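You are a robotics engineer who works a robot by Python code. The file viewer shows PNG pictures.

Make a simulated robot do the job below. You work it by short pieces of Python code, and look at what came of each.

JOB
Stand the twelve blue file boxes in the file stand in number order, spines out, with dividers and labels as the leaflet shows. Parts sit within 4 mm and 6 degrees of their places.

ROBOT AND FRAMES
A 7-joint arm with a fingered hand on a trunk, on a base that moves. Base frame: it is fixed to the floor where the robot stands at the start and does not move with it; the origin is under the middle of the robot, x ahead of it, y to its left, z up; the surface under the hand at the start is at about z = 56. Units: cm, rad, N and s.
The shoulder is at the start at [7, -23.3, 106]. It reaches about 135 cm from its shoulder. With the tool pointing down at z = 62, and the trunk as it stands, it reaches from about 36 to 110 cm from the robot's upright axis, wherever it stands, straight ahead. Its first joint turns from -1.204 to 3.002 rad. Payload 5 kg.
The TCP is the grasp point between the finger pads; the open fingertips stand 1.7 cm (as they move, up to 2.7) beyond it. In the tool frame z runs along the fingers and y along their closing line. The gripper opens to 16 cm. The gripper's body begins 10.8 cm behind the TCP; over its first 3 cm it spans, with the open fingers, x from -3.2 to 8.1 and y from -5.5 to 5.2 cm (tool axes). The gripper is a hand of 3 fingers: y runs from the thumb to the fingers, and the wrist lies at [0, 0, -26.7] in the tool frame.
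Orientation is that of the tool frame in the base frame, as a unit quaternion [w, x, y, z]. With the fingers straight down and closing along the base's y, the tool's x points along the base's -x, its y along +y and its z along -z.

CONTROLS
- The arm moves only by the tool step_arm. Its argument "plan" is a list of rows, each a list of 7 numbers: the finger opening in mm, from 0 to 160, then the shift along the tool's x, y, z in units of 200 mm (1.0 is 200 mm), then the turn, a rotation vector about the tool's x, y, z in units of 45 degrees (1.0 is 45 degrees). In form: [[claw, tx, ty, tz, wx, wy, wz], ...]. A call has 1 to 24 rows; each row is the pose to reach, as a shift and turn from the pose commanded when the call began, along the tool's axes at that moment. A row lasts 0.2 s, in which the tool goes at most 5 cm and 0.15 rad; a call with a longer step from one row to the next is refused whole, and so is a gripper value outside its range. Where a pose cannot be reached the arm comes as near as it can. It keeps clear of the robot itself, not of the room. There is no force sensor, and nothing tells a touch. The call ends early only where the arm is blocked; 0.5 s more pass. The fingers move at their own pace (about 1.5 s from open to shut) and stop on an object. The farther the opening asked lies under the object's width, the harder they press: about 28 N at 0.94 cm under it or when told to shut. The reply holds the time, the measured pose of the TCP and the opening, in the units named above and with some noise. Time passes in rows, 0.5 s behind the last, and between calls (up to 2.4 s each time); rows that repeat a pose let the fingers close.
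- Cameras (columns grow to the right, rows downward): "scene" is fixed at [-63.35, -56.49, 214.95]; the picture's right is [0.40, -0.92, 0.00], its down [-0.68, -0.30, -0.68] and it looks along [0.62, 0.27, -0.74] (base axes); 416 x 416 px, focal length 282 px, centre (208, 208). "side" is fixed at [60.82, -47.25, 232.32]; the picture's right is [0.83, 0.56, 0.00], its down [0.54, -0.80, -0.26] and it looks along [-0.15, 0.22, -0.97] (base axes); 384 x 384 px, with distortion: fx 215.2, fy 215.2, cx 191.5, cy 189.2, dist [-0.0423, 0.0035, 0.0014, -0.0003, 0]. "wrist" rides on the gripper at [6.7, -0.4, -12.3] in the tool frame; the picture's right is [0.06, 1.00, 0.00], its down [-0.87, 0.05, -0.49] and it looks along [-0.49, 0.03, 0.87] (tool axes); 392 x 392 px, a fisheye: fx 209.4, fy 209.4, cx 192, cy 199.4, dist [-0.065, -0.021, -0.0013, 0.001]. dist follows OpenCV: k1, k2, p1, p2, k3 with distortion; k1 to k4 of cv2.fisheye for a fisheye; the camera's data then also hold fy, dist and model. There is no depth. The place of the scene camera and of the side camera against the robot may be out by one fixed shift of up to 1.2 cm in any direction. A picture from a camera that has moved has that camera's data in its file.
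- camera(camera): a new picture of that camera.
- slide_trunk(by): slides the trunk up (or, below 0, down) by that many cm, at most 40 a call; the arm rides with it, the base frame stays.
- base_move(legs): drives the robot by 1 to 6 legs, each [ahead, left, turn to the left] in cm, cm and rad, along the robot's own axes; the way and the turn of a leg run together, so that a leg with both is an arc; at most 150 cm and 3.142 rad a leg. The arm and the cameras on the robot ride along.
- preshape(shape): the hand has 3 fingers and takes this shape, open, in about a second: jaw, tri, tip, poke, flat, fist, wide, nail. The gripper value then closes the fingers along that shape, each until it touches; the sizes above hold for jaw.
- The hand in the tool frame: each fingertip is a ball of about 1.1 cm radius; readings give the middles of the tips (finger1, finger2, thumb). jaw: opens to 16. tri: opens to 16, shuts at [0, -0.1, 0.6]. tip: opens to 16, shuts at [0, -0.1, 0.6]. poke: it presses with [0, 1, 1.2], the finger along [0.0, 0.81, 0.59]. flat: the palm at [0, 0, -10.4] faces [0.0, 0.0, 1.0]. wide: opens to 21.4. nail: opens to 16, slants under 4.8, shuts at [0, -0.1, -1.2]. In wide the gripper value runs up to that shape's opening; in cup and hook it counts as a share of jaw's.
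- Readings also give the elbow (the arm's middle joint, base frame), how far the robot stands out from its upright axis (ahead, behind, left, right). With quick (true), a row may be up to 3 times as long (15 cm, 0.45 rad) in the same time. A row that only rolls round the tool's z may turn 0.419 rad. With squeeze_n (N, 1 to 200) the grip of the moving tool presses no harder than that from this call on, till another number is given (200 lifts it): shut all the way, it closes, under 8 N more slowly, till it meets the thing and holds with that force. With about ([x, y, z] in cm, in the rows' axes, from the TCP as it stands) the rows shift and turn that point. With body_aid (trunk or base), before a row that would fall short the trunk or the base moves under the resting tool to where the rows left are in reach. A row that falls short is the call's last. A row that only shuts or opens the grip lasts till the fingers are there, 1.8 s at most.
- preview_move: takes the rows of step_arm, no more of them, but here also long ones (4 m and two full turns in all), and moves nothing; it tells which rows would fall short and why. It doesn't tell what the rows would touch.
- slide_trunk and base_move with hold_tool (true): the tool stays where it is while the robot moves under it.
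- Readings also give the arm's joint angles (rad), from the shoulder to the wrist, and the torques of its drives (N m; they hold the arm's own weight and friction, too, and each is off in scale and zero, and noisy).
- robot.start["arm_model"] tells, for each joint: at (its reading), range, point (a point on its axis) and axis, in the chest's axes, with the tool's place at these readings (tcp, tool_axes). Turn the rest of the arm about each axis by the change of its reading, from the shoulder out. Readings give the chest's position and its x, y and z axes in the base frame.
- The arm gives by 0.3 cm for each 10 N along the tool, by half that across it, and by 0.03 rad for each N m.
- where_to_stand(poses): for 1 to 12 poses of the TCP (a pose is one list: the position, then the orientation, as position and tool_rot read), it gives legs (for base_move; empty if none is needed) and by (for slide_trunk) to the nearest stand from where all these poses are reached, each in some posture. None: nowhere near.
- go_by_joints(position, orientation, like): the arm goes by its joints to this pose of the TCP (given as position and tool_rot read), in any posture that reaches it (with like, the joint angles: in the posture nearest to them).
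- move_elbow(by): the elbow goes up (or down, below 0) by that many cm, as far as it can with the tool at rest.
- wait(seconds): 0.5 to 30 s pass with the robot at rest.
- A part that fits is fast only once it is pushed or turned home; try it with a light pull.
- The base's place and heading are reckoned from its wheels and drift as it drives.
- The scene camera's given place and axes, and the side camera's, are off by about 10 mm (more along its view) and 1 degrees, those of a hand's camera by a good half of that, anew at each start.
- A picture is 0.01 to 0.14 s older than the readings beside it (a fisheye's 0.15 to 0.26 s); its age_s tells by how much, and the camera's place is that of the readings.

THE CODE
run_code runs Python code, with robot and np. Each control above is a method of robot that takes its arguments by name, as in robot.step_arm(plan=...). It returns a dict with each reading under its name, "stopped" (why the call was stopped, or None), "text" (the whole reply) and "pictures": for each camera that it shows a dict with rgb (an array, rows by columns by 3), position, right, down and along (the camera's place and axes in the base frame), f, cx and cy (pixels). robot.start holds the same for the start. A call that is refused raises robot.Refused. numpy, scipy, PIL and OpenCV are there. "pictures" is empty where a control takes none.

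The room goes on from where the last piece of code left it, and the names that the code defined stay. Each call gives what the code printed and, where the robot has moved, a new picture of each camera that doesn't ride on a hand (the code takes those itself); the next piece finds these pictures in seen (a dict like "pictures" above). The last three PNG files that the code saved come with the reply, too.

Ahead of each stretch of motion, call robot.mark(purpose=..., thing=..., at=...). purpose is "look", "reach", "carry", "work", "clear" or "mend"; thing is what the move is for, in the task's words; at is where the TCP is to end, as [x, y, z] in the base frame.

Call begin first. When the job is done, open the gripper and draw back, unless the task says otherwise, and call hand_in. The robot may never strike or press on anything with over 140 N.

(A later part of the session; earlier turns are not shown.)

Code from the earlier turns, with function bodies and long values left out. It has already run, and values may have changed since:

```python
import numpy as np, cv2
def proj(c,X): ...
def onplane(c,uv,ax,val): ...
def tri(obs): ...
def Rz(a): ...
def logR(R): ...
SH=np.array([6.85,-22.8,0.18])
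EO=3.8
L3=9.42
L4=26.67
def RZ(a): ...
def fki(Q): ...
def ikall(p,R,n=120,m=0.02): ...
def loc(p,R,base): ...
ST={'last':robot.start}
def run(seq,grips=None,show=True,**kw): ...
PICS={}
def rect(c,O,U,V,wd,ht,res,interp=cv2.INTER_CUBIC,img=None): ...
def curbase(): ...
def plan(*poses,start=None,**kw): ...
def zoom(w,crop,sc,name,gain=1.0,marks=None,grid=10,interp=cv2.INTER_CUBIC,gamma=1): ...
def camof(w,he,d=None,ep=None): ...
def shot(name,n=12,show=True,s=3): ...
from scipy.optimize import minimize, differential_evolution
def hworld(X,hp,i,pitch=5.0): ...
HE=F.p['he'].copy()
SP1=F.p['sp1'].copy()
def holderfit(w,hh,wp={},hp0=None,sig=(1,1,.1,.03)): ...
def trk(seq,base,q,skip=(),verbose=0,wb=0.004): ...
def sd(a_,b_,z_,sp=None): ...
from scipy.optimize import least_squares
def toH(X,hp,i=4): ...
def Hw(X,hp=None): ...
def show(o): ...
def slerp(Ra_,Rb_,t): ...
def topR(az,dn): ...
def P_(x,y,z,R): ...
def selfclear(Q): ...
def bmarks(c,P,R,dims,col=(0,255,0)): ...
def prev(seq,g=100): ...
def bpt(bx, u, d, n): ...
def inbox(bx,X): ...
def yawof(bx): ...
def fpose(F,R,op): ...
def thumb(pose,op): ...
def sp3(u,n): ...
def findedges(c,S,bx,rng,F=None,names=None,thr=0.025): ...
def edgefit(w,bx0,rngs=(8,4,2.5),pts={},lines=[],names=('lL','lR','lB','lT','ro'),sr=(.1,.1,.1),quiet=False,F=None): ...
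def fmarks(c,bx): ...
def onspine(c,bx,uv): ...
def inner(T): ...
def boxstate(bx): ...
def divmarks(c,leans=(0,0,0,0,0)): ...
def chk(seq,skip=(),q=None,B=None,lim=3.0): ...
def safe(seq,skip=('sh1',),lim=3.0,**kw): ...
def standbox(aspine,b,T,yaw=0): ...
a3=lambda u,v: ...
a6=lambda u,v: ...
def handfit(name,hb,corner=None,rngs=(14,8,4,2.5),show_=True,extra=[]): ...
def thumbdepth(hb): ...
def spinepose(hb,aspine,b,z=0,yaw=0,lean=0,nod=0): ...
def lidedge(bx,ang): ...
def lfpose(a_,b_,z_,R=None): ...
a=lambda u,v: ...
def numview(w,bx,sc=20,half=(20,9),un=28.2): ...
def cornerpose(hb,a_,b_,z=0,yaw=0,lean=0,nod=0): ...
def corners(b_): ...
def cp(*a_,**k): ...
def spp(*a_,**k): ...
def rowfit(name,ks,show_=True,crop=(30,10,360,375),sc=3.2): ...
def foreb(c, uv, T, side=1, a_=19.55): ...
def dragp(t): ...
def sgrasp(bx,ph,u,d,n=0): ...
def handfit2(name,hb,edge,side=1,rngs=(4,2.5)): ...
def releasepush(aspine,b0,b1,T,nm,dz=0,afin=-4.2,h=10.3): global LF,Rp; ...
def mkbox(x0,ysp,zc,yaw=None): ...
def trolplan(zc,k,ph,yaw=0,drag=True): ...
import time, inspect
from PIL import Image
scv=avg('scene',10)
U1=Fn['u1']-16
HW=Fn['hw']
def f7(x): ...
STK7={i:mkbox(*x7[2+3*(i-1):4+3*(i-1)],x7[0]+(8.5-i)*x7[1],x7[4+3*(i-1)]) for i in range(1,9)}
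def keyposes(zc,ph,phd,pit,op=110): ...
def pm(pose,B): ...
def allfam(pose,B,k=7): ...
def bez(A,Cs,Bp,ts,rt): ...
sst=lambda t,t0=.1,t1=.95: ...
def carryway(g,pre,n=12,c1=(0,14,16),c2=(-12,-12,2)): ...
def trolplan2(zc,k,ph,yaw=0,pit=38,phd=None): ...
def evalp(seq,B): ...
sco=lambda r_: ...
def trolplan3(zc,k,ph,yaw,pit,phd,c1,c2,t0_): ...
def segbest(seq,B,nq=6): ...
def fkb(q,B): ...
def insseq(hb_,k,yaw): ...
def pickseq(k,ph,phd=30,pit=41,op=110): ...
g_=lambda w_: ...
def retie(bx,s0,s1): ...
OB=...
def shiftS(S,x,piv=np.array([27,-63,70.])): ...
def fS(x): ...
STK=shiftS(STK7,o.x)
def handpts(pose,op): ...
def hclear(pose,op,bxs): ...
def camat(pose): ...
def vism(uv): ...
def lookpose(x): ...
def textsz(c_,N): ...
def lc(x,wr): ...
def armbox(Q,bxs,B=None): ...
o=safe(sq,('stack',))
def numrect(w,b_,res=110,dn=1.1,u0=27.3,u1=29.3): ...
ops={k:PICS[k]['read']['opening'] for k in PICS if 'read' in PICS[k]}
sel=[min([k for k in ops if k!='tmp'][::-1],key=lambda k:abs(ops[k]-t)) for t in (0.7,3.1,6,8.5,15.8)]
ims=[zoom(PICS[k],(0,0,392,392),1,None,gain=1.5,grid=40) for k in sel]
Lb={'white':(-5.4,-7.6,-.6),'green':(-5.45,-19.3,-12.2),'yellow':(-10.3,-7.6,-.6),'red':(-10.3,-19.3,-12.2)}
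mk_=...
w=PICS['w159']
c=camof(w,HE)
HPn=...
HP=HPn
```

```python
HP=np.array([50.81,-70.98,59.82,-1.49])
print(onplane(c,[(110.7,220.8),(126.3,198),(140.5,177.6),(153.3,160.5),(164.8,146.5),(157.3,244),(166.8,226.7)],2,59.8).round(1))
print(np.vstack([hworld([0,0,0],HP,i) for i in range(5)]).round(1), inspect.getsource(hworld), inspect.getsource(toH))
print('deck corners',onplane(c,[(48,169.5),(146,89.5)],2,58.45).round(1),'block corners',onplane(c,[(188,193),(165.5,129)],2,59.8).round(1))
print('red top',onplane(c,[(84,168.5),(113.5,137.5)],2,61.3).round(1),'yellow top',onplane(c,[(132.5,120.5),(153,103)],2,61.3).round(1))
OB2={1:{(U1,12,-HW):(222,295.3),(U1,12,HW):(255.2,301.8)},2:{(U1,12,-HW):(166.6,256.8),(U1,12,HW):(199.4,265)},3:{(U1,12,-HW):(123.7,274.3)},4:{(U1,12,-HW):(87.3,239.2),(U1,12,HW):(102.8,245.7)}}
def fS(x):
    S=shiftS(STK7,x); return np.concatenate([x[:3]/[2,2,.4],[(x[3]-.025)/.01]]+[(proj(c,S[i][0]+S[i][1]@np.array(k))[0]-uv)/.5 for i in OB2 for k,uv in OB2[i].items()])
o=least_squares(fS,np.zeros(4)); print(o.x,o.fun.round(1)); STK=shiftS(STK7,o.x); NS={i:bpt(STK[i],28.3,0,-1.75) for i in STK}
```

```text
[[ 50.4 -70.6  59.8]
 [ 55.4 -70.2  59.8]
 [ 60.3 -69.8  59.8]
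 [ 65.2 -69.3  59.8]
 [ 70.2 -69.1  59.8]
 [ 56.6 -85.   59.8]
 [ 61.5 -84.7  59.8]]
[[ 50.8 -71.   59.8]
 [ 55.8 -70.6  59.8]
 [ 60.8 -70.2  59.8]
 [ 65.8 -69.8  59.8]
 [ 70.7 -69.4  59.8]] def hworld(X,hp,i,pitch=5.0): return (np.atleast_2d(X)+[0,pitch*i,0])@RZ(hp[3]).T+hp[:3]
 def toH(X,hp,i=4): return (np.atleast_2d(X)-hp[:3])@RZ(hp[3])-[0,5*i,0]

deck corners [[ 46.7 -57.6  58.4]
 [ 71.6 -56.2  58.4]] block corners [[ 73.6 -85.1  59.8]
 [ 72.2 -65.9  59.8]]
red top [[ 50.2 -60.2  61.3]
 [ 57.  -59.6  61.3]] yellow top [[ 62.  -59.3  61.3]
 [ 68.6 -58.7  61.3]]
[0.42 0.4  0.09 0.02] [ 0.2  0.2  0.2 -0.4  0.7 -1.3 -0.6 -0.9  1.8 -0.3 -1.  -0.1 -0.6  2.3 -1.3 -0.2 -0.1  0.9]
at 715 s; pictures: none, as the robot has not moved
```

```python
HP=np.array([50.4,-70.6,59.82,-1.49])
def hbox(x0,x1,y0,y1,z0,z1): return (Hw(np.array([(x0+x1)/2,(y0+y1)/2,(z0+z1)/2])),RZ(HP[3]),np.array([x1-x0,y1-y0,z1-z0]))
HOLD=[hbox(-3.3,17.5,-23,2.7,-3.8,0),hbox(-13.3,-3.3,-23,2.7,-3.8,-1.35),hbox(-10.6,-10,-19.5,-.4,-2,1.5),hbox(-5.7,-5.1,-19.5,-.4,-2,1.5),hbox(-14.3,19,-62,3.5,-6.5,-3.8)]
print(hbox(-14.3,-14.3,-62,-62,-3.8,-3.8)[0],hbox(-14.3,-14.3,-30,-30,-3.8,-3.8)[0])
mask=np.zeros((392,392),np.uint8); cv2.fillPoly(mask,[np.array([(20,120),(60,55),(120,15),(200,3),(290,20),(350,70),(385,140),(380,190),(310,178),(255,153),(240,168),(238,212),(280,255),(280,310),(262,360),(140,368),(118,315),(100,245),(150,205),(155,180),(140,166),(50,205),(10,215)],np.int32)],1)
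DT60=cv2.distanceTransform(mask,cv2.DIST_L2,3)
def textsz2(c_,i,DT):
    N=NS[i]; X=np.array([N+[0,0,.85],N-[0,0,.8],N+[.4,0,0],N-[.4,0,0]]); pp=proj(c_,X); uv=np.clip(np.round(pp).astype(int),0,391); d=c_['position']-N
    occ=max(0,(d[2]-.8)/d[1]*2.3-.85) if i%2 else 0
    return np.linalg.norm(pp[0]-pp[1])*1.5/1.65,np.linalg.norm(pp[2]-pp[3]),DT[uv[:,1],uv[:,0]].min(),occ
def lc2(x,ids,Rref,wr=.06):
    p_=lookpose(x); c_=camat(p_); s_=[textsz2(c_,i,DT60) for i in ids]; cl=hclear(p_,60,list(STK.values())+HOLD)
    sz=[min(a_,1.9*b_) for a_,b_,_,_ in s_]
    return -min(sz)-.2*sum(sz)+sum(max(0,6-v[2])*2+40*v[3] for v in s_)+20*max(0,1.6-cl)+wr*np.degrees(np.linalg.norm(logR(p_[1]@Rref.T)))+20*max(0,(c_['position']-NS[2])[1]*-1+5)
LP=[]
for ids in ((3,4,5),(5,6,7),(6,7,8),(7,8)):
    o=differential_evolution(lambda x:lc2(x,ids,topR(-15,0)),[(35,58),(-72,-48),(55,84),(-70,10),(-30,40),(-70,70)],seed=1,maxiter=70,popsize=10,tol=.003,polish=False); x=o.x; p_=lookpose(x); c_=camat(p_); LP.append(x)
    print(ids,x.round(1),[np.round(textsz2(c_,i,DT60),1).tolist() for i in ids],hclear(p_,60,list(STK.values())+HOLD),c_['position'].round(1))
```

```text
[  7.38 -59.74  56.02] [ 39.28 -57.15  56.02]
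(3, 4, 5) [ 47.3 -57.6  70.7 -11.2  10.4  -6.6] [[21.8, 10.2, 6.7, 0.0], [27.5, 12.6, 33.4, 0.0], [21.8, 10.2, 7.6, 0.0]] 1.6 [ 36.9 -49.3  71.3]
(5, 6, 7) [ 45.7 -57.8  62.4 -13.4  33.6 -12.8] [[21.1, 10.7, 23.9, 0.0], [27.2, 13.3, 29.6, 0.0], [20.1, 10.4, 7.6, 0.0]] 1.6 [ 36.4 -49.5  67. ]
(6, 7, 8) [ 44.4 -56.4  64.8 -20.9 -24.8  14.2] [[20.9, 10.7, 33.4, 0.0], [19.3, 9.6, 50.6, 0.0], [19.6, 10.4, 8.5, 0.0]] 1.6 [ 36.5 -46.7  60.5]
(7, 8) [ 46.  -54.8  58.1   0.3  31.8  10.2] [[20.6, 10.1, 10.5, 0.0], [19.4, 10.2, 40.1, 0.0]] 1.6 [ 36.1 -48.6  64.4]
at 715 s; pictures: none, as the robot has not moved
```

```python
err=np.array([-.55,0,-.1])
def gopast(pose,op,lim=1.4,obs=None,v=3,via=()):
    obs=list(STK.values())+HOLD if obs is None else obs
    sq=plan(*[(p_-err,R_) for p_,R_ in list(via)+[pose]],v=v); o=safe(sq,('stack','trolley')); cl=[float(hclear((p_+err,R_),max(op,ST['grip']) if j<2 else op,obs)) for j,(p_,R_) in enumerate(sq)]; ab=armbox(o['Q'],obs); print(cl,ab)
    assert min(cl)>=lim and ab>1.5; return run(sq,op)
L1=lookpose(np.array([47.3,-57.4,70.8,-11,10,-6])); L2=lookpose(np.array([45.7,-57.5,62.7,-13,33,-12]))
robot.mark(purpose='look',thing='numbers on the file boxes',at=[float(x) for x in L1[0]])
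gopast(L1,60); w=shot('w160',n=16,show=False)
zoom(w,(90,200,310,375),5.5,'z1.png',gain=1.4)
Image.fromarray(np.hstack([numrect(w,STK[i],160) for i in (3,4,5)])).save('z2.png')
```

```text
Traceback (most recent call last):
  File "code307", line 10, in safe
    o=chk(seq,skip,**kw); assert o['ok'] and o['cl'][0]>=lim and o['m']>0.04, 'unsafe'; return o
  File "code307", line 8, in chk
    o=trk(seq,B or curbase(),ST['last']['joint angles'] if q is None else q,skip); print(show(o)); return o
  File "code74", line 5, in trk
    Q=ikall(*loc(p,R,base),n=200,m=0.0)
  File "code6", line 25, in ikall
    v=np.array([-EO,0,-L2])+mv(RX(-q5),np.array([0,0,-L3])); u=np.array([EO,0,-L1])
                      ^^^
TypeError: bad operand type for unary -: 'tuple'
at 715 s; pictures: none, as the robot has not moved
```

```python
LK1,LK2=L1,L2; print(EO,L3,L4,SH)
am=robot.start['arm_model']; q0=np.array(am['at']); tgt=np.array(am['tcp']); Pj=np.array(am['point']); Aj=np.array(am['axis'])
data=[(np.array(PICS[k]['read']['joint angles']),PICS[k]['read']) for k in PICS if 'read' in PICS[k]]
def fL(x):
    global L1,L2
    L1,L2=x; out=[]
    P,R,E,W5,W6=fki(np.array([d[0] for d in data]))
    for j,(q,r_) in enumerate(data):
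        Ax=np.array(r_['chest axes']).T; out.append(Ax@P[j]+r_['chest position']-np.array(r_['position']))
    return np.concatenate(out)
o=least_squares(fL,[48.,42.]); print(o.x,np.sqrt((o.fun**2).mean()))
d_=Pj[3]-SH; print('model L1',abs(d_@Aj[2]), 'E-W5',np.linalg.norm(np.cross(Pj[4]-Pj[3],Aj[3])))
L1,L2=[float(x) for x in o.x]; print(fki(q0)[0],tgt)
```

```text
3.8 9.42 26.67 [  6.85 -22.8    0.18]
[56.44 42.63] 0.24364536392696728
model L1 56.147155000000005 E-W5 42.57717179221598
[[ 46.49 -64.21  15.25]] [ 46.23 -63.94  15.27]
at 715 s; pictures: none, as the robot has not moved
```

```python
L1,L2=56.2,42.45; print(fki(q0)[0],tgt); LSAVE=dict(L1=L1,L2=L2,L3=L3,L4=L4,EO=EO)
robot.mark(purpose='look',thing='numbers on the file boxes',at=[float(x) for x in LK1[0]])
gopast(LK1,60); w=shot('w160',n=16,show=False)
zoom(w,(90,200,310,375),5.5,'z1.png',gain=1.4)
Image.fromarray(np.hstack([numrect(w,STK[i],160) for i in (3,4,5)])).save('z2.png')
```

```text
[[ 46.34 -64.08  15.06]] [ 46.23 -63.94  15.27]
{'ok': True, 'q': array([-0.75,  0.45,  1.01,  1.63,  0.02, -0.21,  0.75]), 'm': 0.34, 'cl': (30.0, 'desk', 0)}
[1.3, 0.7, 1.7] 4.5
Traceback (most recent call last):
  File "code397", line 3, in <module>
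    gopast(LK1,60); w=shot('w160',n=16,show=False)
    ~~~~~~^^^^^^^^
  File "code395", line 5, in gopast
    assert min(cl)>=lim and ab>1.5; return run(sq,op)
           ^^^^^^^^^^^^^^^^^^^^^^^
AssertionError
at 715 s; pictures: none, as the robot has not moved
```

```python
p0=(ST['cmd'][0]+err,ST['cmd'][1]); via=[((p0[0]+LK1[0])/2+[0.3,1.5,0],slerp(p0[1],LK1[1],.5))]
gopast(LK1,60,via=via); w=shot('w160',n=16,show=False)
zoom(w,(90,200,310,375),5.5,'z1.png',gain=1.4)
Image.fromarray(np.hstack([numrect(w,STK[i],160) for i in (3,4,5)])).save('z2.png')
```

```text
{'ok': True, 'q': array([-0.75,  0.45,  1.01,  1.63,  0.02, -0.21,  0.75]), 'm': 0.35, 'cl': (30.3, 'desk', 2)}
[2.5, 1.9, 1.7] 5.1
t 715.7 stop None pos [47.13, -57.31, 71.0] open 6.52 q [-0.771, 0.436, 1.0, 1.676, 0.051, -0.239, 0.754] elbow [-30.5, -49.69, 80.94] base [-48.69, 4.09, 0.815] chest [-48.39, 3.36, 117.99]
  err [-0.72  0.09  0.1 ] [-0.29  0.29 -0.36]
at 716 s; pictures: scene, side, z1.png, z2.png
```

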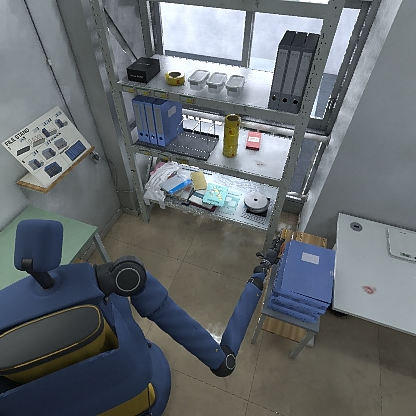

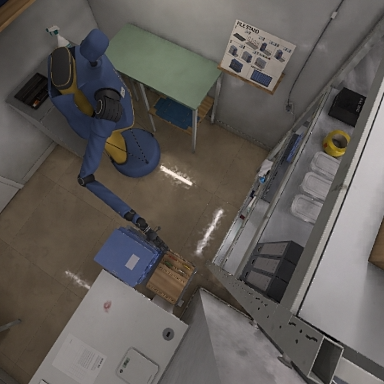

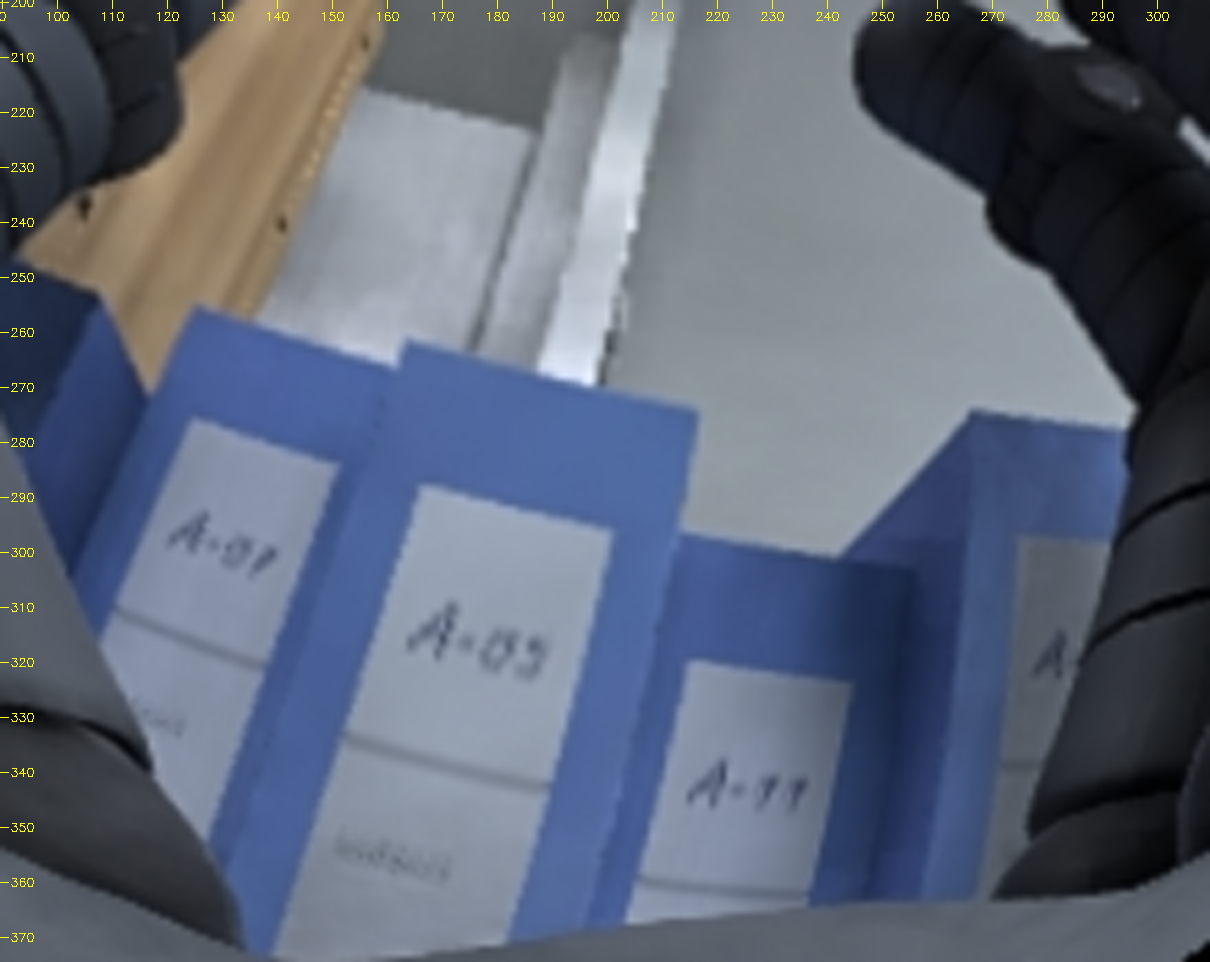

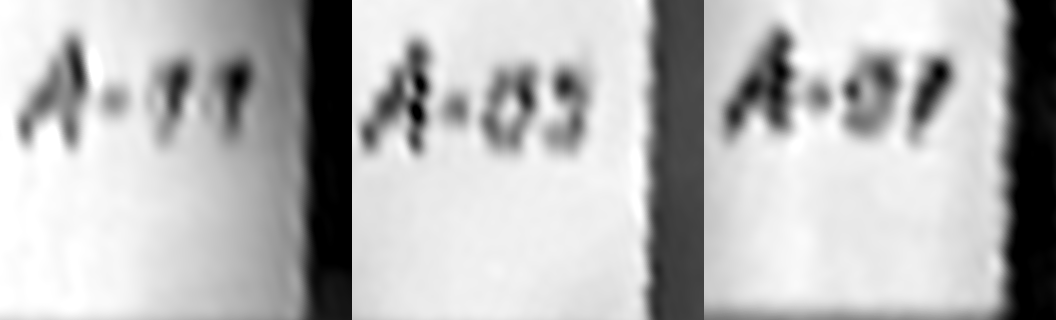

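```python
err=np.array([-.7,0.1,0]); p0=(ST['cmd'][0]+err,ST['cmd'][1]); via=[((p0[0]+LK2[0])/2+[0,.5,0],slerp(p0[1],LK2[1],.5))]
robot.mark(purpose='look',thing='numbers on the file boxes',at=[float(x) for x in LK2[0]])
gopast(LK2,60,via=via); w=shot('w161',n=16,show=False)
zoom(w,(90,200,310,375),5.5,'z1.png',gain=1.4)
Image.fromarray(np.hstack([numrect(w,STK[i],160,1.3) for i in (5,6,7)])).save('z2.png')
```

```text
{'ok': True, 'q': array([-0.84,  0.56,  1.01,  1.6 , -0.3 , -0.46,  0.92]), 'm': 0.31, 'cl': (30.1, 'desk', 2)}
[2.2, 2.2, 1.6] 3.1
t 716.8 stop None pos [45.88, -57.54, 62.86] open 5.96 q [-0.862, 0.546, 1.004, 1.644, -0.288, -0.487, 0.927] elbow [-27.34, -53.68, 86.13] base [-48.7, 4.1, 0.815] chest [-48.38, 3.35, 118.0]
  err [-0.52  0.06  0.16] [ 0.05 -0.16 -0.43]
at 717 s; pictures: scene, side, z1.png, z2.png
```

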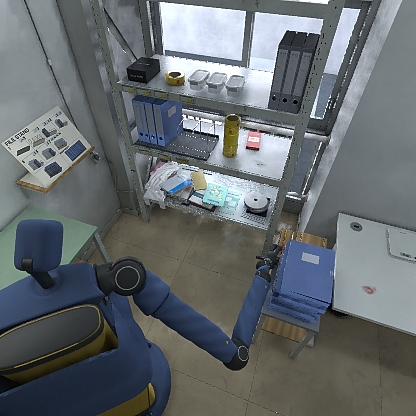

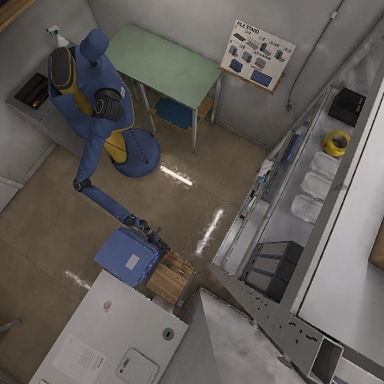

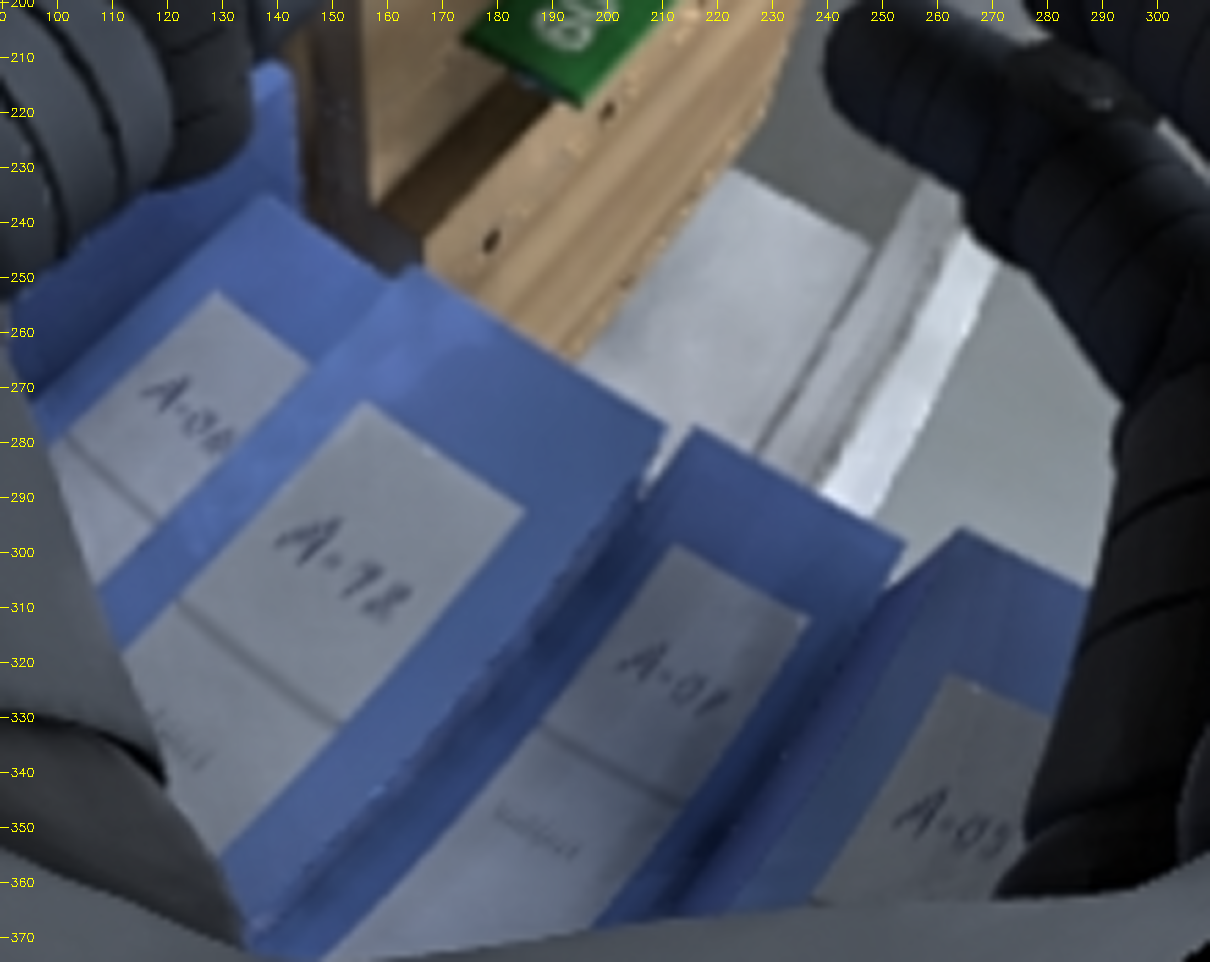

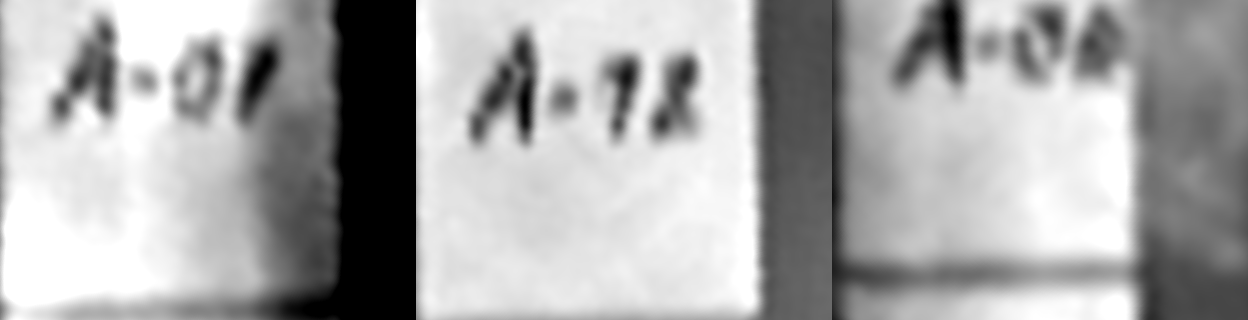

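```python
def topview(c,img,sp,z=-1.8,a0=45,a1=-15,b0=-45,b1=-120,res=9,gain=1):
    A=RZ(sp[3]); im=rect(dict(c,rgb=img),sd(a0,b0,z,sp),-A[:,1],-A[:,0],b0-b1,a0-a1,res); im=np.ascontiguousarray(np.clip(im*gain,0,255).astype(np.uint8))
    for b_ in range(int(np.ceil(b1/10))*10,int(b0)+1,10):
        X=int((b0-b_)*res); cv2.line(im,(X,0),(X,im.shape[0]),(255,0,255),1); cv2.putText(im,str(b_),(X+2,14),0,0.45,(0,0,255),1)
    for a_ in range(int(np.ceil(a1/10))*10,int(a0),10):
        Y=int((a0-a_)*res); cv2.line(im,(0,Y),(im.shape[1],Y),(255,0,255),1); cv2.putText(im,str(a_),(2,Y-3),0,0.45,(0,0,255),1)
    return im
ims=[topview(camof(PICS[k],HE),PICS[k]['rgb'],SP1) for k in ('w1','w6')]
Image.fromarray(np.hstack(ims)).save('z1.png')
Image.fromarray(topview(scv,scv['rgb'],SP1,res=12)).save('z2.png')
Image.fromarray(np.hstack([numrect(PICS[k],STK[4],200,1.3,27,29.6) for k in ('w160','w161')])).save('z3.png')
print(PICS['w1']['epoch'],PICS['w6']['epoch'])
```

```text
0 2
at 717 s; pictures: z1.png, z2.png, z3.png
```

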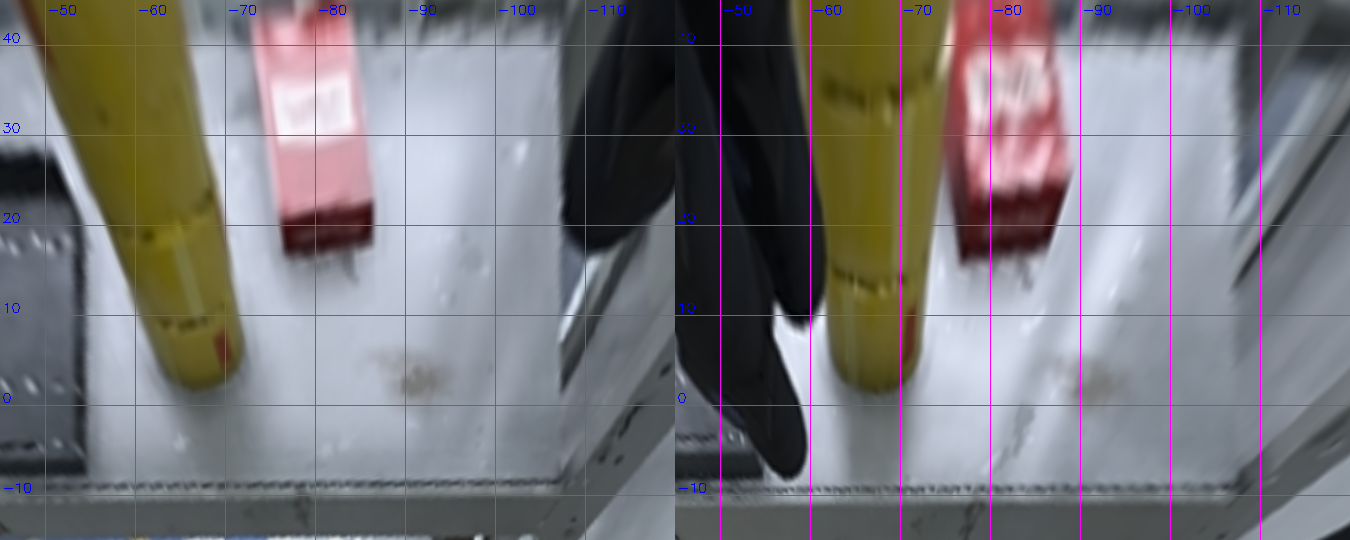

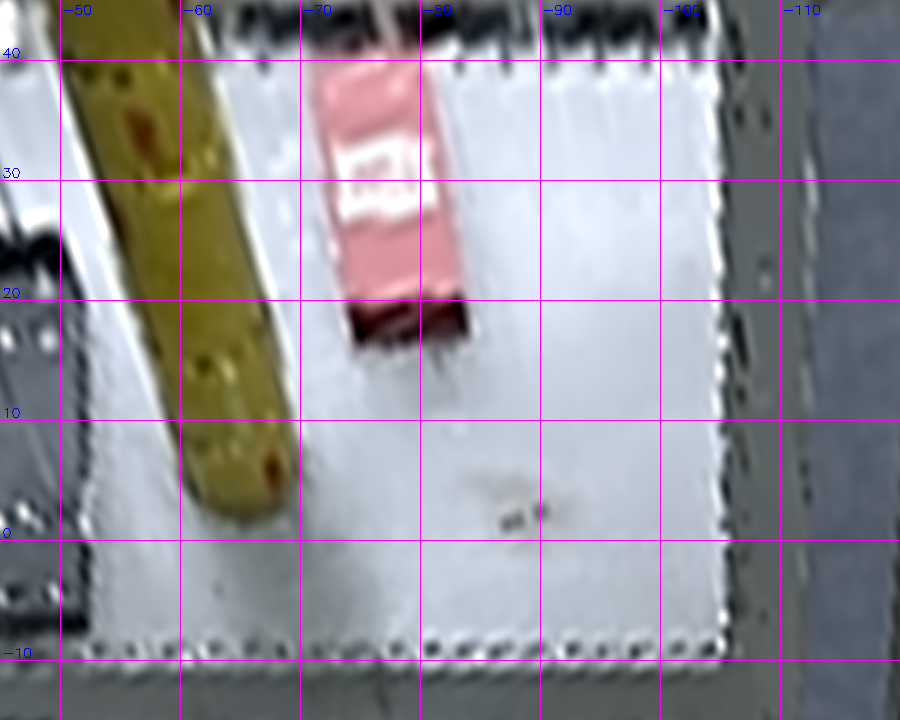

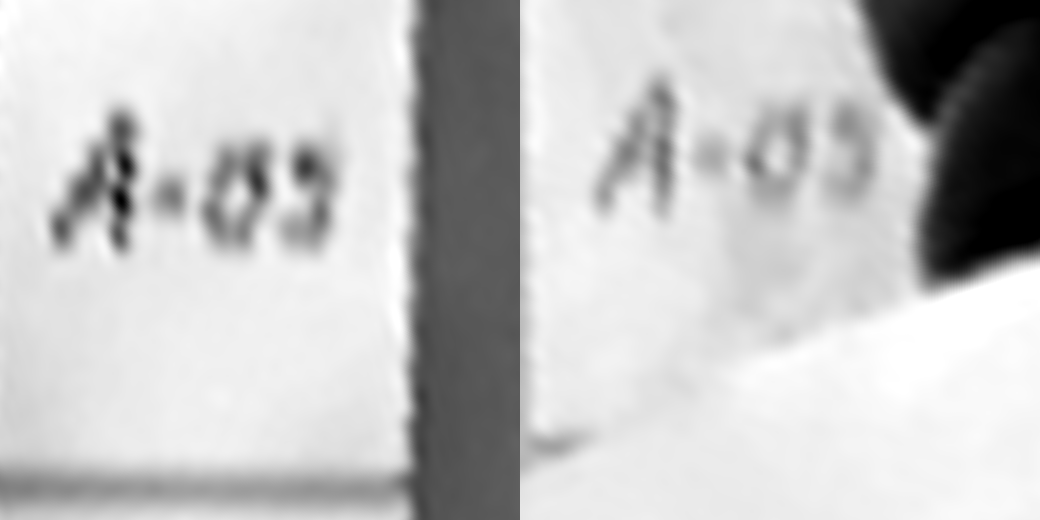

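```python
err=np.array([-.55,0.05,.1]); LK3=lookpose(np.array([46,-54.5,58.3,0,32,10])); p0=(ST['cmd'][0]+err,ST['cmd'][1]); via=[((p0[0]+LK3[0])/2+[0,.9,0.4],slerp(p0[1],LK3[1],.5))]
robot.mark(purpose='look',thing='numbers on the file boxes',at=[float(x) for x in LK3[0]])
gopast(LK3,60,via=via); w=shot('w162',n=16,show=False)
zoom(w,(90,200,310,375),5.5,'z1.png',gain=1.4)
Image.fromarray(np.hstack([numrect(w,STK[i],160,1.3,27,29.8) for i in (6,7,8)])).save('z2.png')
```

```text
{'ok': True, 'q': array([-0.73,  0.51,  1.04,  1.5 , -0.43, -0.24,  1.06]), 'm': 0.34, 'cl': (30.5, 'desk', 2)}
[1.1, 1.3, 1.8] 1.4
Traceback (most recent call last):
  File "code401", line 3, in <module>
    gopast(LK3,60,via=via); w=shot('w162',n=16,show=False)
    ~~~~~~^^^^^^^^^^^^^^^^
  File "code395", line 5, in gopast
    assert min(cl)>=lim and ab>1.5; return run(sq,op)
           ^^^^^^^^^^^^^^^^^^^^^^^
AssertionError
at 717 s; pictures: none, as the robot has not moved
```

```python
LK3=lookpose(np.array([45.5,-54.4,58.3,-7,30,8])); via=[((p0[0]+LK3[0])/2+[0,1.5,0.8],slerp(p0[1],LK3[1],.5))]
print([np.round(textsz2(camat(LK3),i,DT60),1) for i in (7,8)])
gopast(LK3,60,via=via); w=shot('w162',n=16,show=False)
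zoom(w,(90,200,310,375),5.5,'z1.png',gain=1.4)
Image.fromarray(np.hstack([numrect(w,STK[i],160,1.3,27,29.8) for i in (6,7,8)])).save('z2.png')
```

```text
[array([18.8,  9.3, 22.9,  0. ]), array([18.3,  9.6, 49.5,  0. ])]
{'ok': True, 'q': array([-0.71,  0.47,  1.01,  1.55, -0.3 , -0.34,  1.04]), 'm': 0.35, 'cl': (32.1, 'desk', 0)}
[1.7, 1.7, 2.0] 4.6
t 718.5 stop None pos [45.63, -54.33, 58.32] open 5.96 q [-0.735, 0.459, 0.993, 1.595, -0.279, -0.365, 1.056] elbow [-28.52, -48.98, 80.38] base [-48.7, 4.1, 0.815] chest [-48.5, 3.41, 118.07]
  err [-0.42  0.12  0.12] [-0.05  0.03 -0.42]
at 719 s; pictures: scene, side, z1.png, z2.png
```

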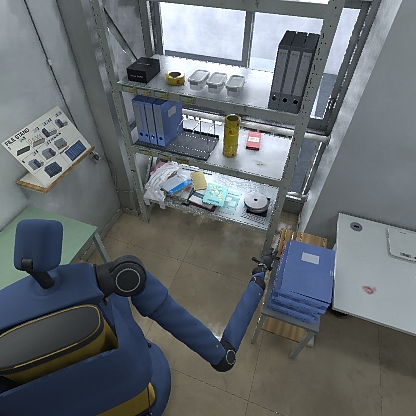

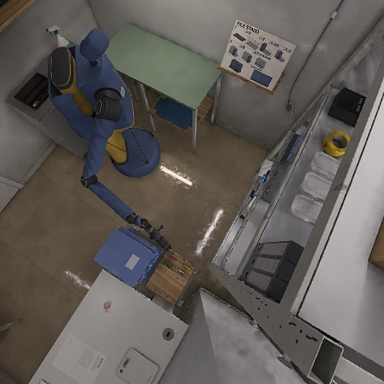

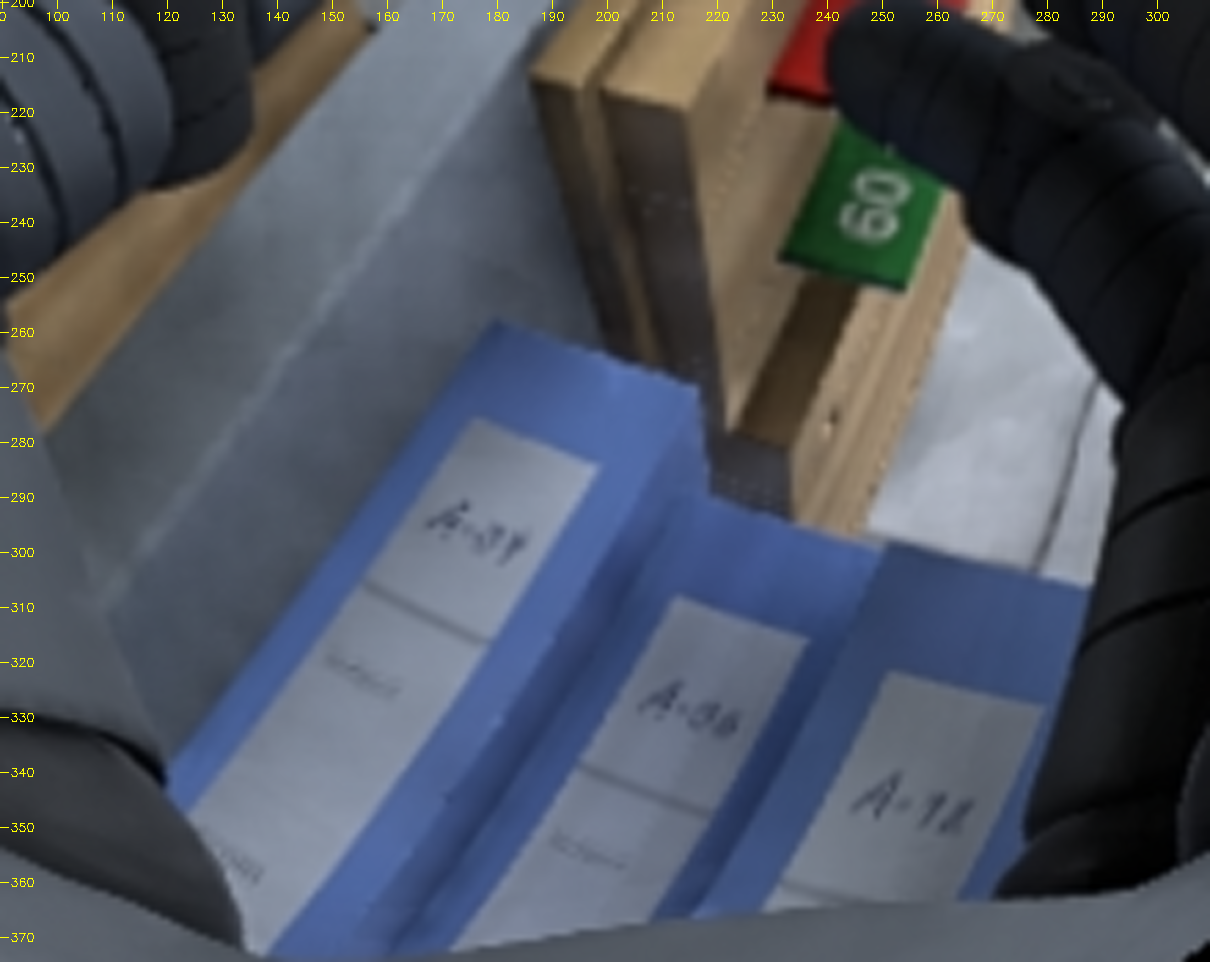

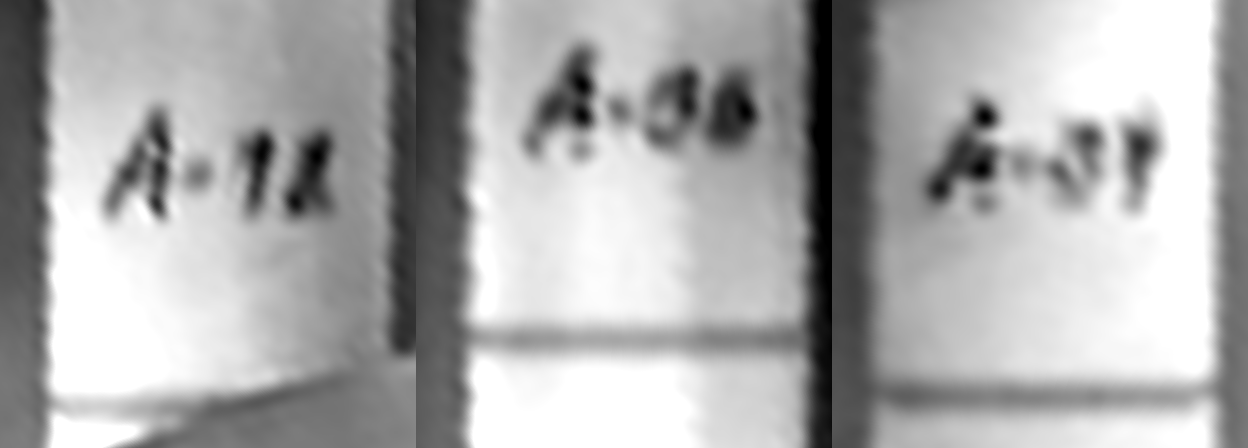

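```python
ORDER=[10,8,11,5,7,12,6,9]
err=np.array([-.5,0.05,0])
bx=STK[1]; opd=120; Rd=topR(yawof(bx)-90+30,42); F0=bpt(bx,15,4.2,0.9); Hv=fpose(F0+[0,0.5,2.6],Rd,opd); print(Hv[0],inbox(bx,thumb(fpose(F0,Rd,opd),opd)),hclear(fpose(F0,Rd,opd),opd,[STK[i] for i in range(2,9)]))
p0=(ST['cmd'][0]+err,ST['cmd'][1]); via=[P_(41,-51,69,slerp(p0[1],Hv[1],.2)),P_(30,-54,83,slerp(p0[1],Hv[1],.7))]
obs=list(STK.values())+HOLD
sq=plan(*[(p_-err,R_) for p_,R_ in via+[Hv]]); o=chk(sq,('stack','trolley')); print(o.get('Q')); ops=list(np.linspace(60,opd,5)[1:])+[opd]*(len(sq)-4)
print([float(hclear((p_+err,R_),g_,obs)) for (p_,R_),g_ in zip(sq,ops)],armbox(o['Q'],obs)); prev(sq,opd)
```

```text
[ 24.11 -63.12  82.7 ] [10.2 -4.2 -9.8] 1.1
{'ok': False, 'why': 'jump 9', 'q': array([-1.14,  0.63,  1.4 ,  2.1 , -1.45, -1.06,  2.68]), 'm': 0, 'cl': (33.3, 'desk', 0)}
None
Traceback (most recent call last):
  File "code403", line 7, in <module>
    print([float(hclear((p_+err,R_),g_,obs)) for (p_,R_),g_ in zip(sq,ops)],armbox(o['Q'],obs)); prev(sq,opd)
                                                                                   ~^^^^^
KeyError: 'Q'
at 719 s; pictures: none, as the robot has not moved
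```

```python
def fam5(pose,B=None,vals=(-1.2,-.8,-.4,0,.4,.8,1.2)):
    B=B or curbase(); Q=ikall(*loc(*pose,B),n=148,m=0.0); Q=Q[(Q[:,1]<1.6)&(np.abs(Q[:,6])<2.9)]
    for v in vals:
        for q in Q[np.abs(Q[:,4]-v)<.0101]:
            print('   ',q,'E',(fki(q)[2][0]@Rz(B[2]).T+[B[0],B[1],B[3]]).round(),'self %.0f'%selfclear(q)[0])
for nm,p_ in (('via1',via[0]),('via2',via[1]),('hover',Hv),('end',fpose(F0+[-.5,6.5,0],Rd,opd)),('grasp',sgrasp((bx[0]+[-.5,6.5,0],bx[1],bx[2]),35,11,2.8))):
    print(nm); fam5(p_)
prev(sq,opd)
```

```text
via1
    [-0.03  0.2   1.6   1.85 -0.81 -0.95  0.56] E [-17. -18.  64.] self 11
    [ 0.61  0.28  2.02  1.85 -0.81 -1.23 -0.23] E [ 6.  2. 74.] self 28
    [-0.77  0.41  1.11  1.88 -0.41 -0.71  1.23] E [-32. -49.  81.] self 25
    [ 0.89  0.35  2.11  1.88 -0.41 -1.33 -0.9 ] E [15.  6. 84.] self 37
    [ 1.02  0.4   2.1   1.88 -0.01 -1.34 -1.39] E [20.  7. 90.] self 42
    [ 1.03  0.41  2.1   1.88  0.01 -1.34 -1.42] E [20.  7. 91.] self 42
    [ 1.15  0.49  2.09  1.88  0.41 -1.33 -1.91] E [23.  5. 97.] self 45
    [ 1.38  0.68  2.13  1.85  0.81 -1.23 -2.58] E [ 28.  -3. 108.] self 50
via2
    [-1.13  0.61  1.35  2.15 -1.21 -1.05  2.44] E [-29. -59.  99.] self 36
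    [ 0.21  0.31  1.77  2.15 -1.21 -1.55  0.91] E [ -5. -14.  67.] self 20
    [ 0.12  0.26  1.69  2.16 -0.81 -1.52  0.65] E [-10. -15.  65.] self 16
    [ 0.05  0.23  1.59  2.18 -0.41 -1.51  0.38] E [-14. -16.  64.] self 13
    [-0.01  0.22  1.49  2.18 -0.01 -1.51  0.11] E [-16. -18.  64.] self 12
    [-0.01  0.22  1.49  2.18  0.01 -1.51  0.09] E [-16. -18.  64.] self 12
    [ 2.29  0.76  1.84  2.18  0.41 -0.84 -2.76] E [ 23. -14. 143.] self 46
    [-0.07  0.24  1.39  2.18  0.41 -1.51 -0.18] E [-17. -20.  65.] self 13
    [ 1.67  0.61  1.84  2.16  0.81 -0.92 -2.49] E [ 28.   1. 122.] self 48
    [-0.13  0.28  1.3   2.16  0.81 -1.52 -0.45] E [-18. -24.  66.] self 15
    [ 1.12  0.47  1.71  2.15  1.21 -1.05 -2.23] E [23.  5. 97.] self 45
    [-0.21  0.35  1.21  2.15  1.21 -1.55 -0.71] E [-18. -29.  67.] self 19
hover
    [ 0.02  0.38  1.8   2.08 -1.21 -1.65  1.13] E [-10. -23.  67.] self 20
    [-0.1   0.32  1.71  2.1  -0.81 -1.61  0.91] E [-16. -25.  66.] self 18
    [-0.2   0.29  1.61  2.11 -0.41 -1.59  0.67] E [-20. -28.  66.] self 16
    [ 2.77  0.87  1.67  2.12 -0.01 -0.66 -2.73] E [ 14. -29. 149.] self 44
    [ 2.74  0.87  1.68  2.12  0.01 -0.66 -2.72] E [ 15. -28. 149.] self 44
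    [-0.28  0.28  1.5   2.12 -0.01 -1.58  0.42] E [-24. -30.  67.] self 15
    [-0.29  0.28  1.5   2.12  0.01 -1.58  0.41] E [-24. -30.  67.] self 15
    [ 2.08  0.78  1.8   2.11  0.41 -0.69 -2.47] E [ 26. -12. 136.] self 49
    [-0.37  0.3   1.39  2.11  0.41 -1.59  0.16] E [-26. -34.  69.] self 16
    [ 1.49  0.66  1.81  2.1   0.81 -0.78 -2.23] E [ 29.  -2. 114.] self 49
    [-0.46  0.34  1.29  2.1   0.81 -1.61 -0.08] E [-26. -38.  72.] self 19
    [ 0.96  0.55  1.72  2.08  1.21 -0.93 -2.02] E [22. -2. 91.] self 44
    [-0.58  0.42  1.2   2.08  1.21 -1.65 -0.29] E [-27. -43.  76.] self 23
end
    [-0.02  0.28  1.71  2.16 -1.21 -1.66  1.25] E [-14. -21.  65.] self 15
    [-0.17  0.24  1.59  2.18 -0.81 -1.62  1.06] E [-21. -25.  65.] self 13
    [-0.3   0.22  1.47  2.19 -0.41 -1.6   0.85] E [-26. -29.  67.] self 12
    [ 2.46  0.83  1.88  2.19 -0.01 -0.74 -2.52] E [ 20. -20. 145.] self 46
    [ 2.43  0.82  1.89  2.19  0.01 -0.74 -2.51] E [ 21. -19. 144.] self 46
    [-0.41  0.23  1.36  2.19 -0.01 -1.59  0.63] E [-30. -33.  69.] self 13
    [-0.42  0.23  1.35  2.19  0.01 -1.59  0.62] E [-30. -33.  69.] self 13
    [ 1.85  0.66  1.93  2.19  0.41 -0.76 -2.29] E [ 28.  -3. 129.] self 48
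    [-0.52  0.27  1.23  2.19  0.41 -1.6   0.4 ] E [-31. -38.  71.] self 15
    [ 1.35  0.51  1.85  2.18  0.81 -0.83 -2.08] E [ 26.   6. 107.] self 46
    [-0.63  0.34  1.12  2.18  0.81 -1.62  0.19] E [-32. -43.  75.] self 20
    [ 0.88  0.4   1.69  2.16  1.21 -0.95 -1.89] E [17.  4. 86.] self 39
    [-0.76  0.44  1.01  2.16  1.21 -1.66  0.01] E [-30. -49.  81.] self 25
grasp
    [ 1.1   0.53  2.55  2.1  -1.21 -0.68 -0.59] E [23.  3. 94.] self 37
    [ 0.83  0.25  2.32  2.13 -0.81 -0.57 -0.45] E [11. 10. 80.] self 31
    [ 0.51  0.03  2.04  2.14 -0.41 -0.5  -0.3 ] E [-6.  9. 69.] self 17
    [ 0.15 -0.08  1.71  2.14 -0.01 -0.47 -0.13] E [-23.  -0.  62.] self -1
    [ 0.13 -0.09  1.69  2.14  0.01 -0.47 -0.12] E [-24.  -1.  62.] self -2
    [-0.25 -0.07  1.34  2.14  0.41 -0.5   0.04] E [-37. -16.  64.] self -4
    [-0.61  0.08  1.01  2.13  0.81 -0.57  0.2 ] E [-43. -34.  71.] self 6
    [ 2.59  1.24  1.8   2.13  0.81 -1.84  2.69] E [ 18. -38. 130.] self 45
    [-0.91  0.31  0.74  2.1   1.21 -0.68  0.33] E [-41. -49.  84.] self 22
    [ 2.03  1.18  2.13  2.1   1.21 -1.9   2.56] E [ 23. -30. 125.] self 45
every row is in reach
fingertips at the last pose, as now bent (base frame): [[27.1, -64.9, 85.3], [24.6, -66.6, 85.4], [22.7, -61.1, 79.3]]
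at 719 s; pictures: scene, side
```

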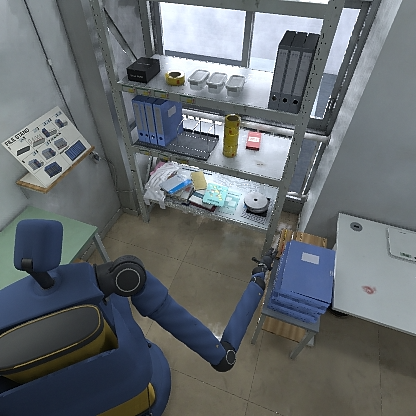

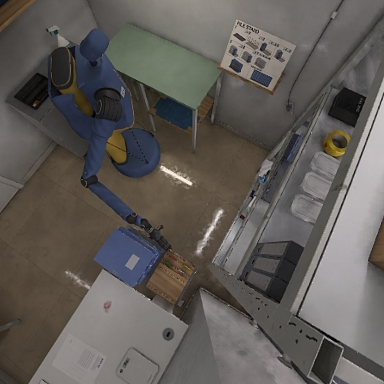

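```python
via=[P_(40,-50.5,69,topR(-24,16)),P_(29,-53,85.5,topR(-50,18))]
sq=plan(*[(p_-err,R_) for p_,R_ in via+[Hv]]); o=chk(sq,('stack','trolley')); print(o.get('Q')); ops=list(np.linspace(60,opd,5)[1:])+[opd]*(len(sq)-4)
print([float(hclear((p_+err,R_),g_,obs)) for (p_,R_),g_ in zip(sq,ops)],armbox(o['Q'],obs)); prev(sq,opd)
o2=trk(plan(fpose(F0,Rd,opd),start=Hv)+plan(fpose(F0+[-.5,6.5,0],Rd,opd),start=Hv)+plan(sgrasp((bx[0]+[-.5,6.5,0],bx[1],bx[2]),35,11,2.8),start=fpose(F0+[-.5,6.5,0],Rd,opd)),curbase(),o['q'],('stack','trolley')); print(show(o2),o2.get('Q'))
```

```text
{'ok': True, 'q': array([-0.59,  0.43,  1.18,  2.06,  1.26, -1.65, -0.32]), 'm': 0.06, 'cl': (33.7, 'desk', 0)}
[[-0.72  0.44  0.99  1.61 -0.21 -0.38  1.  ]
 [-0.7   0.38  0.95  1.72 -0.04 -0.47  0.89]
 [-0.69  0.33  0.92  1.82  0.14 -0.54  0.76]
 [-0.68  0.29  0.92  1.91  0.26 -0.62  0.67]
 [-0.67  0.28  0.93  1.99  0.36 -0.71  0.6 ]
 [-0.64  0.26  0.94  2.06  0.48 -0.82  0.48]
 [-0.59  0.26  0.95  2.13  0.66 -0.93  0.31]
 [-0.52  0.29  0.95  2.18  0.94 -1.03  0.01]
 [-0.41  0.3   0.99  2.2   1.23 -1.12 -0.38]
 [-0.29  0.33  1.11  2.18  1.41 -1.24 -0.71]
 [-0.71  0.46  1.05  2.13  1.36 -1.54 -0.22]
 [-0.63  0.44  1.14  2.09  1.3  -1.62 -0.3 ]
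 [-0.59  0.43  1.18  2.06  1.26 -1.65 -0.32]]
[3.0, 4.8, 6.3, 6.9, 6.7, 7.3, 8.7, 9.3, 8.0, 5.9, 3.7, 2.1, 1.3] 7.1
every row is in reach
fingertips at the last pose, as now bent (base frame): [[27.1, -64.9, 85.3], [24.6, -66.6, 85.4], [22.7, -61.1, 79.3]]
{'ok': True, 'q': array([-0.71,  0.14,  0.92,  2.12,  0.94, -0.6 ,  0.25]), 'm': 0.25, 'cl': (34.5, 'desk', 0)} [[-0.46  0.37  1.22  2.05  1.22 -1.57 -0.42]
 [-0.66  0.42  1.11  2.12  1.2  -1.65 -0.15]
 [-0.75  0.43  1.02  2.16  1.19 -1.65  0.02]
 [-0.73  0.4   1.01  2.17  1.17 -1.56  0.01]
 [-0.65  0.3   1.03  2.2   1.05 -1.35  0.01]
 [-0.67  0.24  1.01  2.2   0.95 -1.17  0.13]
 [-0.69  0.2   0.97  2.19  0.94 -0.98  0.18]
 [-0.71  0.17  0.94  2.16  0.94 -0.79  0.21]
 [-0.71  0.15  0.93  2.14  0.94 -0.66  0.24]
 [-0.71  0.14  0.92  2.12  0.94 -0.6   0.25]]
at 719 s; pictures: scene, side
```

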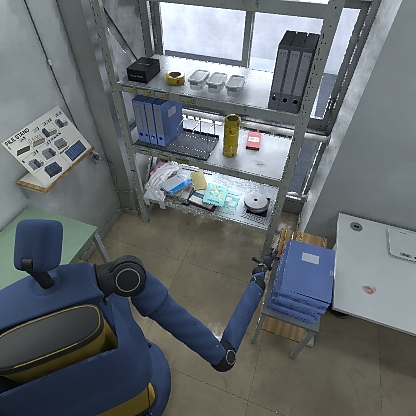

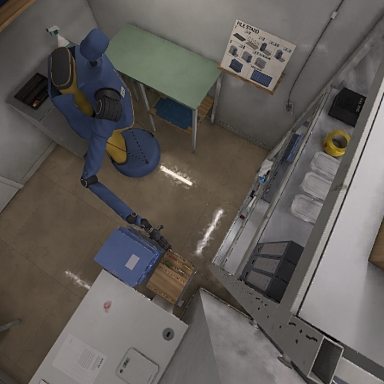

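```python
best=None
for a1,p1_,a2,p2_ in [(a1,p1_,a2,p2_) for a1 in (-22,) for p1_ in (20,24) for a2 in (-44,-48) for p2_ in (23,26,29,32)]:
    via=[P_(40,-50.5,69,topR(a1,p1_)),P_(29,-54,85.5,topR(a2,p2_))]; s_=plan(*[(p_-err,R_) for p_,R_ in via+[Hv]]); o=trk(s_,curbase(),ST['last']['joint angles'],('stack','trolley'))
    if not o['ok']: continue
    tv=np.abs(np.diff(o['Q'],axis=0)).sum()+2*abs(o['q'][4]-.7)
    if best is None or tv<best[0]: best=(tv,(a1,p1_,a2,p2_),s_,o)
sq=best[2]; print(best[:2],best[3]['Q']); ops=list(np.linspace(60,opd,5)[1:])+[opd]*(len(sq)-4)
cl=[float(hclear((p_+err,R_),g_,obs)) for (p_,R_),g_ in zip(sq,ops)]; print(cl); assert min(cl)>1.1
safe(sq,('stack','trolley')); robot.mark(purpose='reach',thing='file box A-10',at=[float(x) for x in Hv[0]])
run(sq,ops); w=shot('w163',show=False); c=camof(w,HE)
zoom(w,(0,0,392,392),3,'z1.png',marks=sum([fmarks(c,STK[i]) for i in (1,2,3,4)],[])+bmarks(c,*STK[1]),gain=1.2,grid=20)
```

```text
(np.float64(5.71929926538763), (-22, 24, -48, 29)) [[-0.73  0.45  0.99  1.62 -0.24 -0.4   1.03]
 [-0.72  0.4   0.99  1.75 -0.14 -0.53  0.95]
 [-0.73  0.36  0.98  1.85 -0.04 -0.65  0.89]
 [-0.74  0.34  1.    1.95  0.01 -0.77  0.87]
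 [-0.76  0.34  1.02  2.03  0.04 -0.89  0.88]
 [-0.75  0.34  1.06  2.1   0.05 -1.03  0.88]
 [-0.72  0.34  1.11  2.16  0.07 -1.18  0.86]
 [-0.73  0.36  1.14  2.21  0.1  -1.35  0.88]
 [-0.66  0.33  1.21  2.22  0.08 -1.46  0.82]
 [-0.44  0.28  1.37  2.18  0.02 -1.53  0.59]
 [-0.33  0.28  1.46  2.13 -0.01 -1.57  0.48]
 [-0.29  0.29  1.5   2.11 -0.02 -1.58  0.44]]
[3.2, 5.3, 6.2, 6.5, 6.1, 6.5, 7.5, 8.3, 6.9, 4.5, 2.4, 1.3]
{'ok': True, 'q': array([-0.29,  0.29,  1.5 ,  2.11, -0.02, -1.58,  0.44]), 'm': 0.3, 'cl': (33.7, 'desk', 0)}
t 721.6 stop None pos [24.29, -62.94, 82.88] open 11.74 q [-0.335, 0.286, 1.449, 2.143, 0.134, -1.609, 0.36] elbow [-24.47, -32.62, 68.18] base [-48.7, 4.09, 0.815] chest [-48.49, 3.59, 118.15]
  err [-0.32  0.23  0.18] [ 0.06  0.21 -0.12]
at 722 s; pictures: scene, side, z1.png
```

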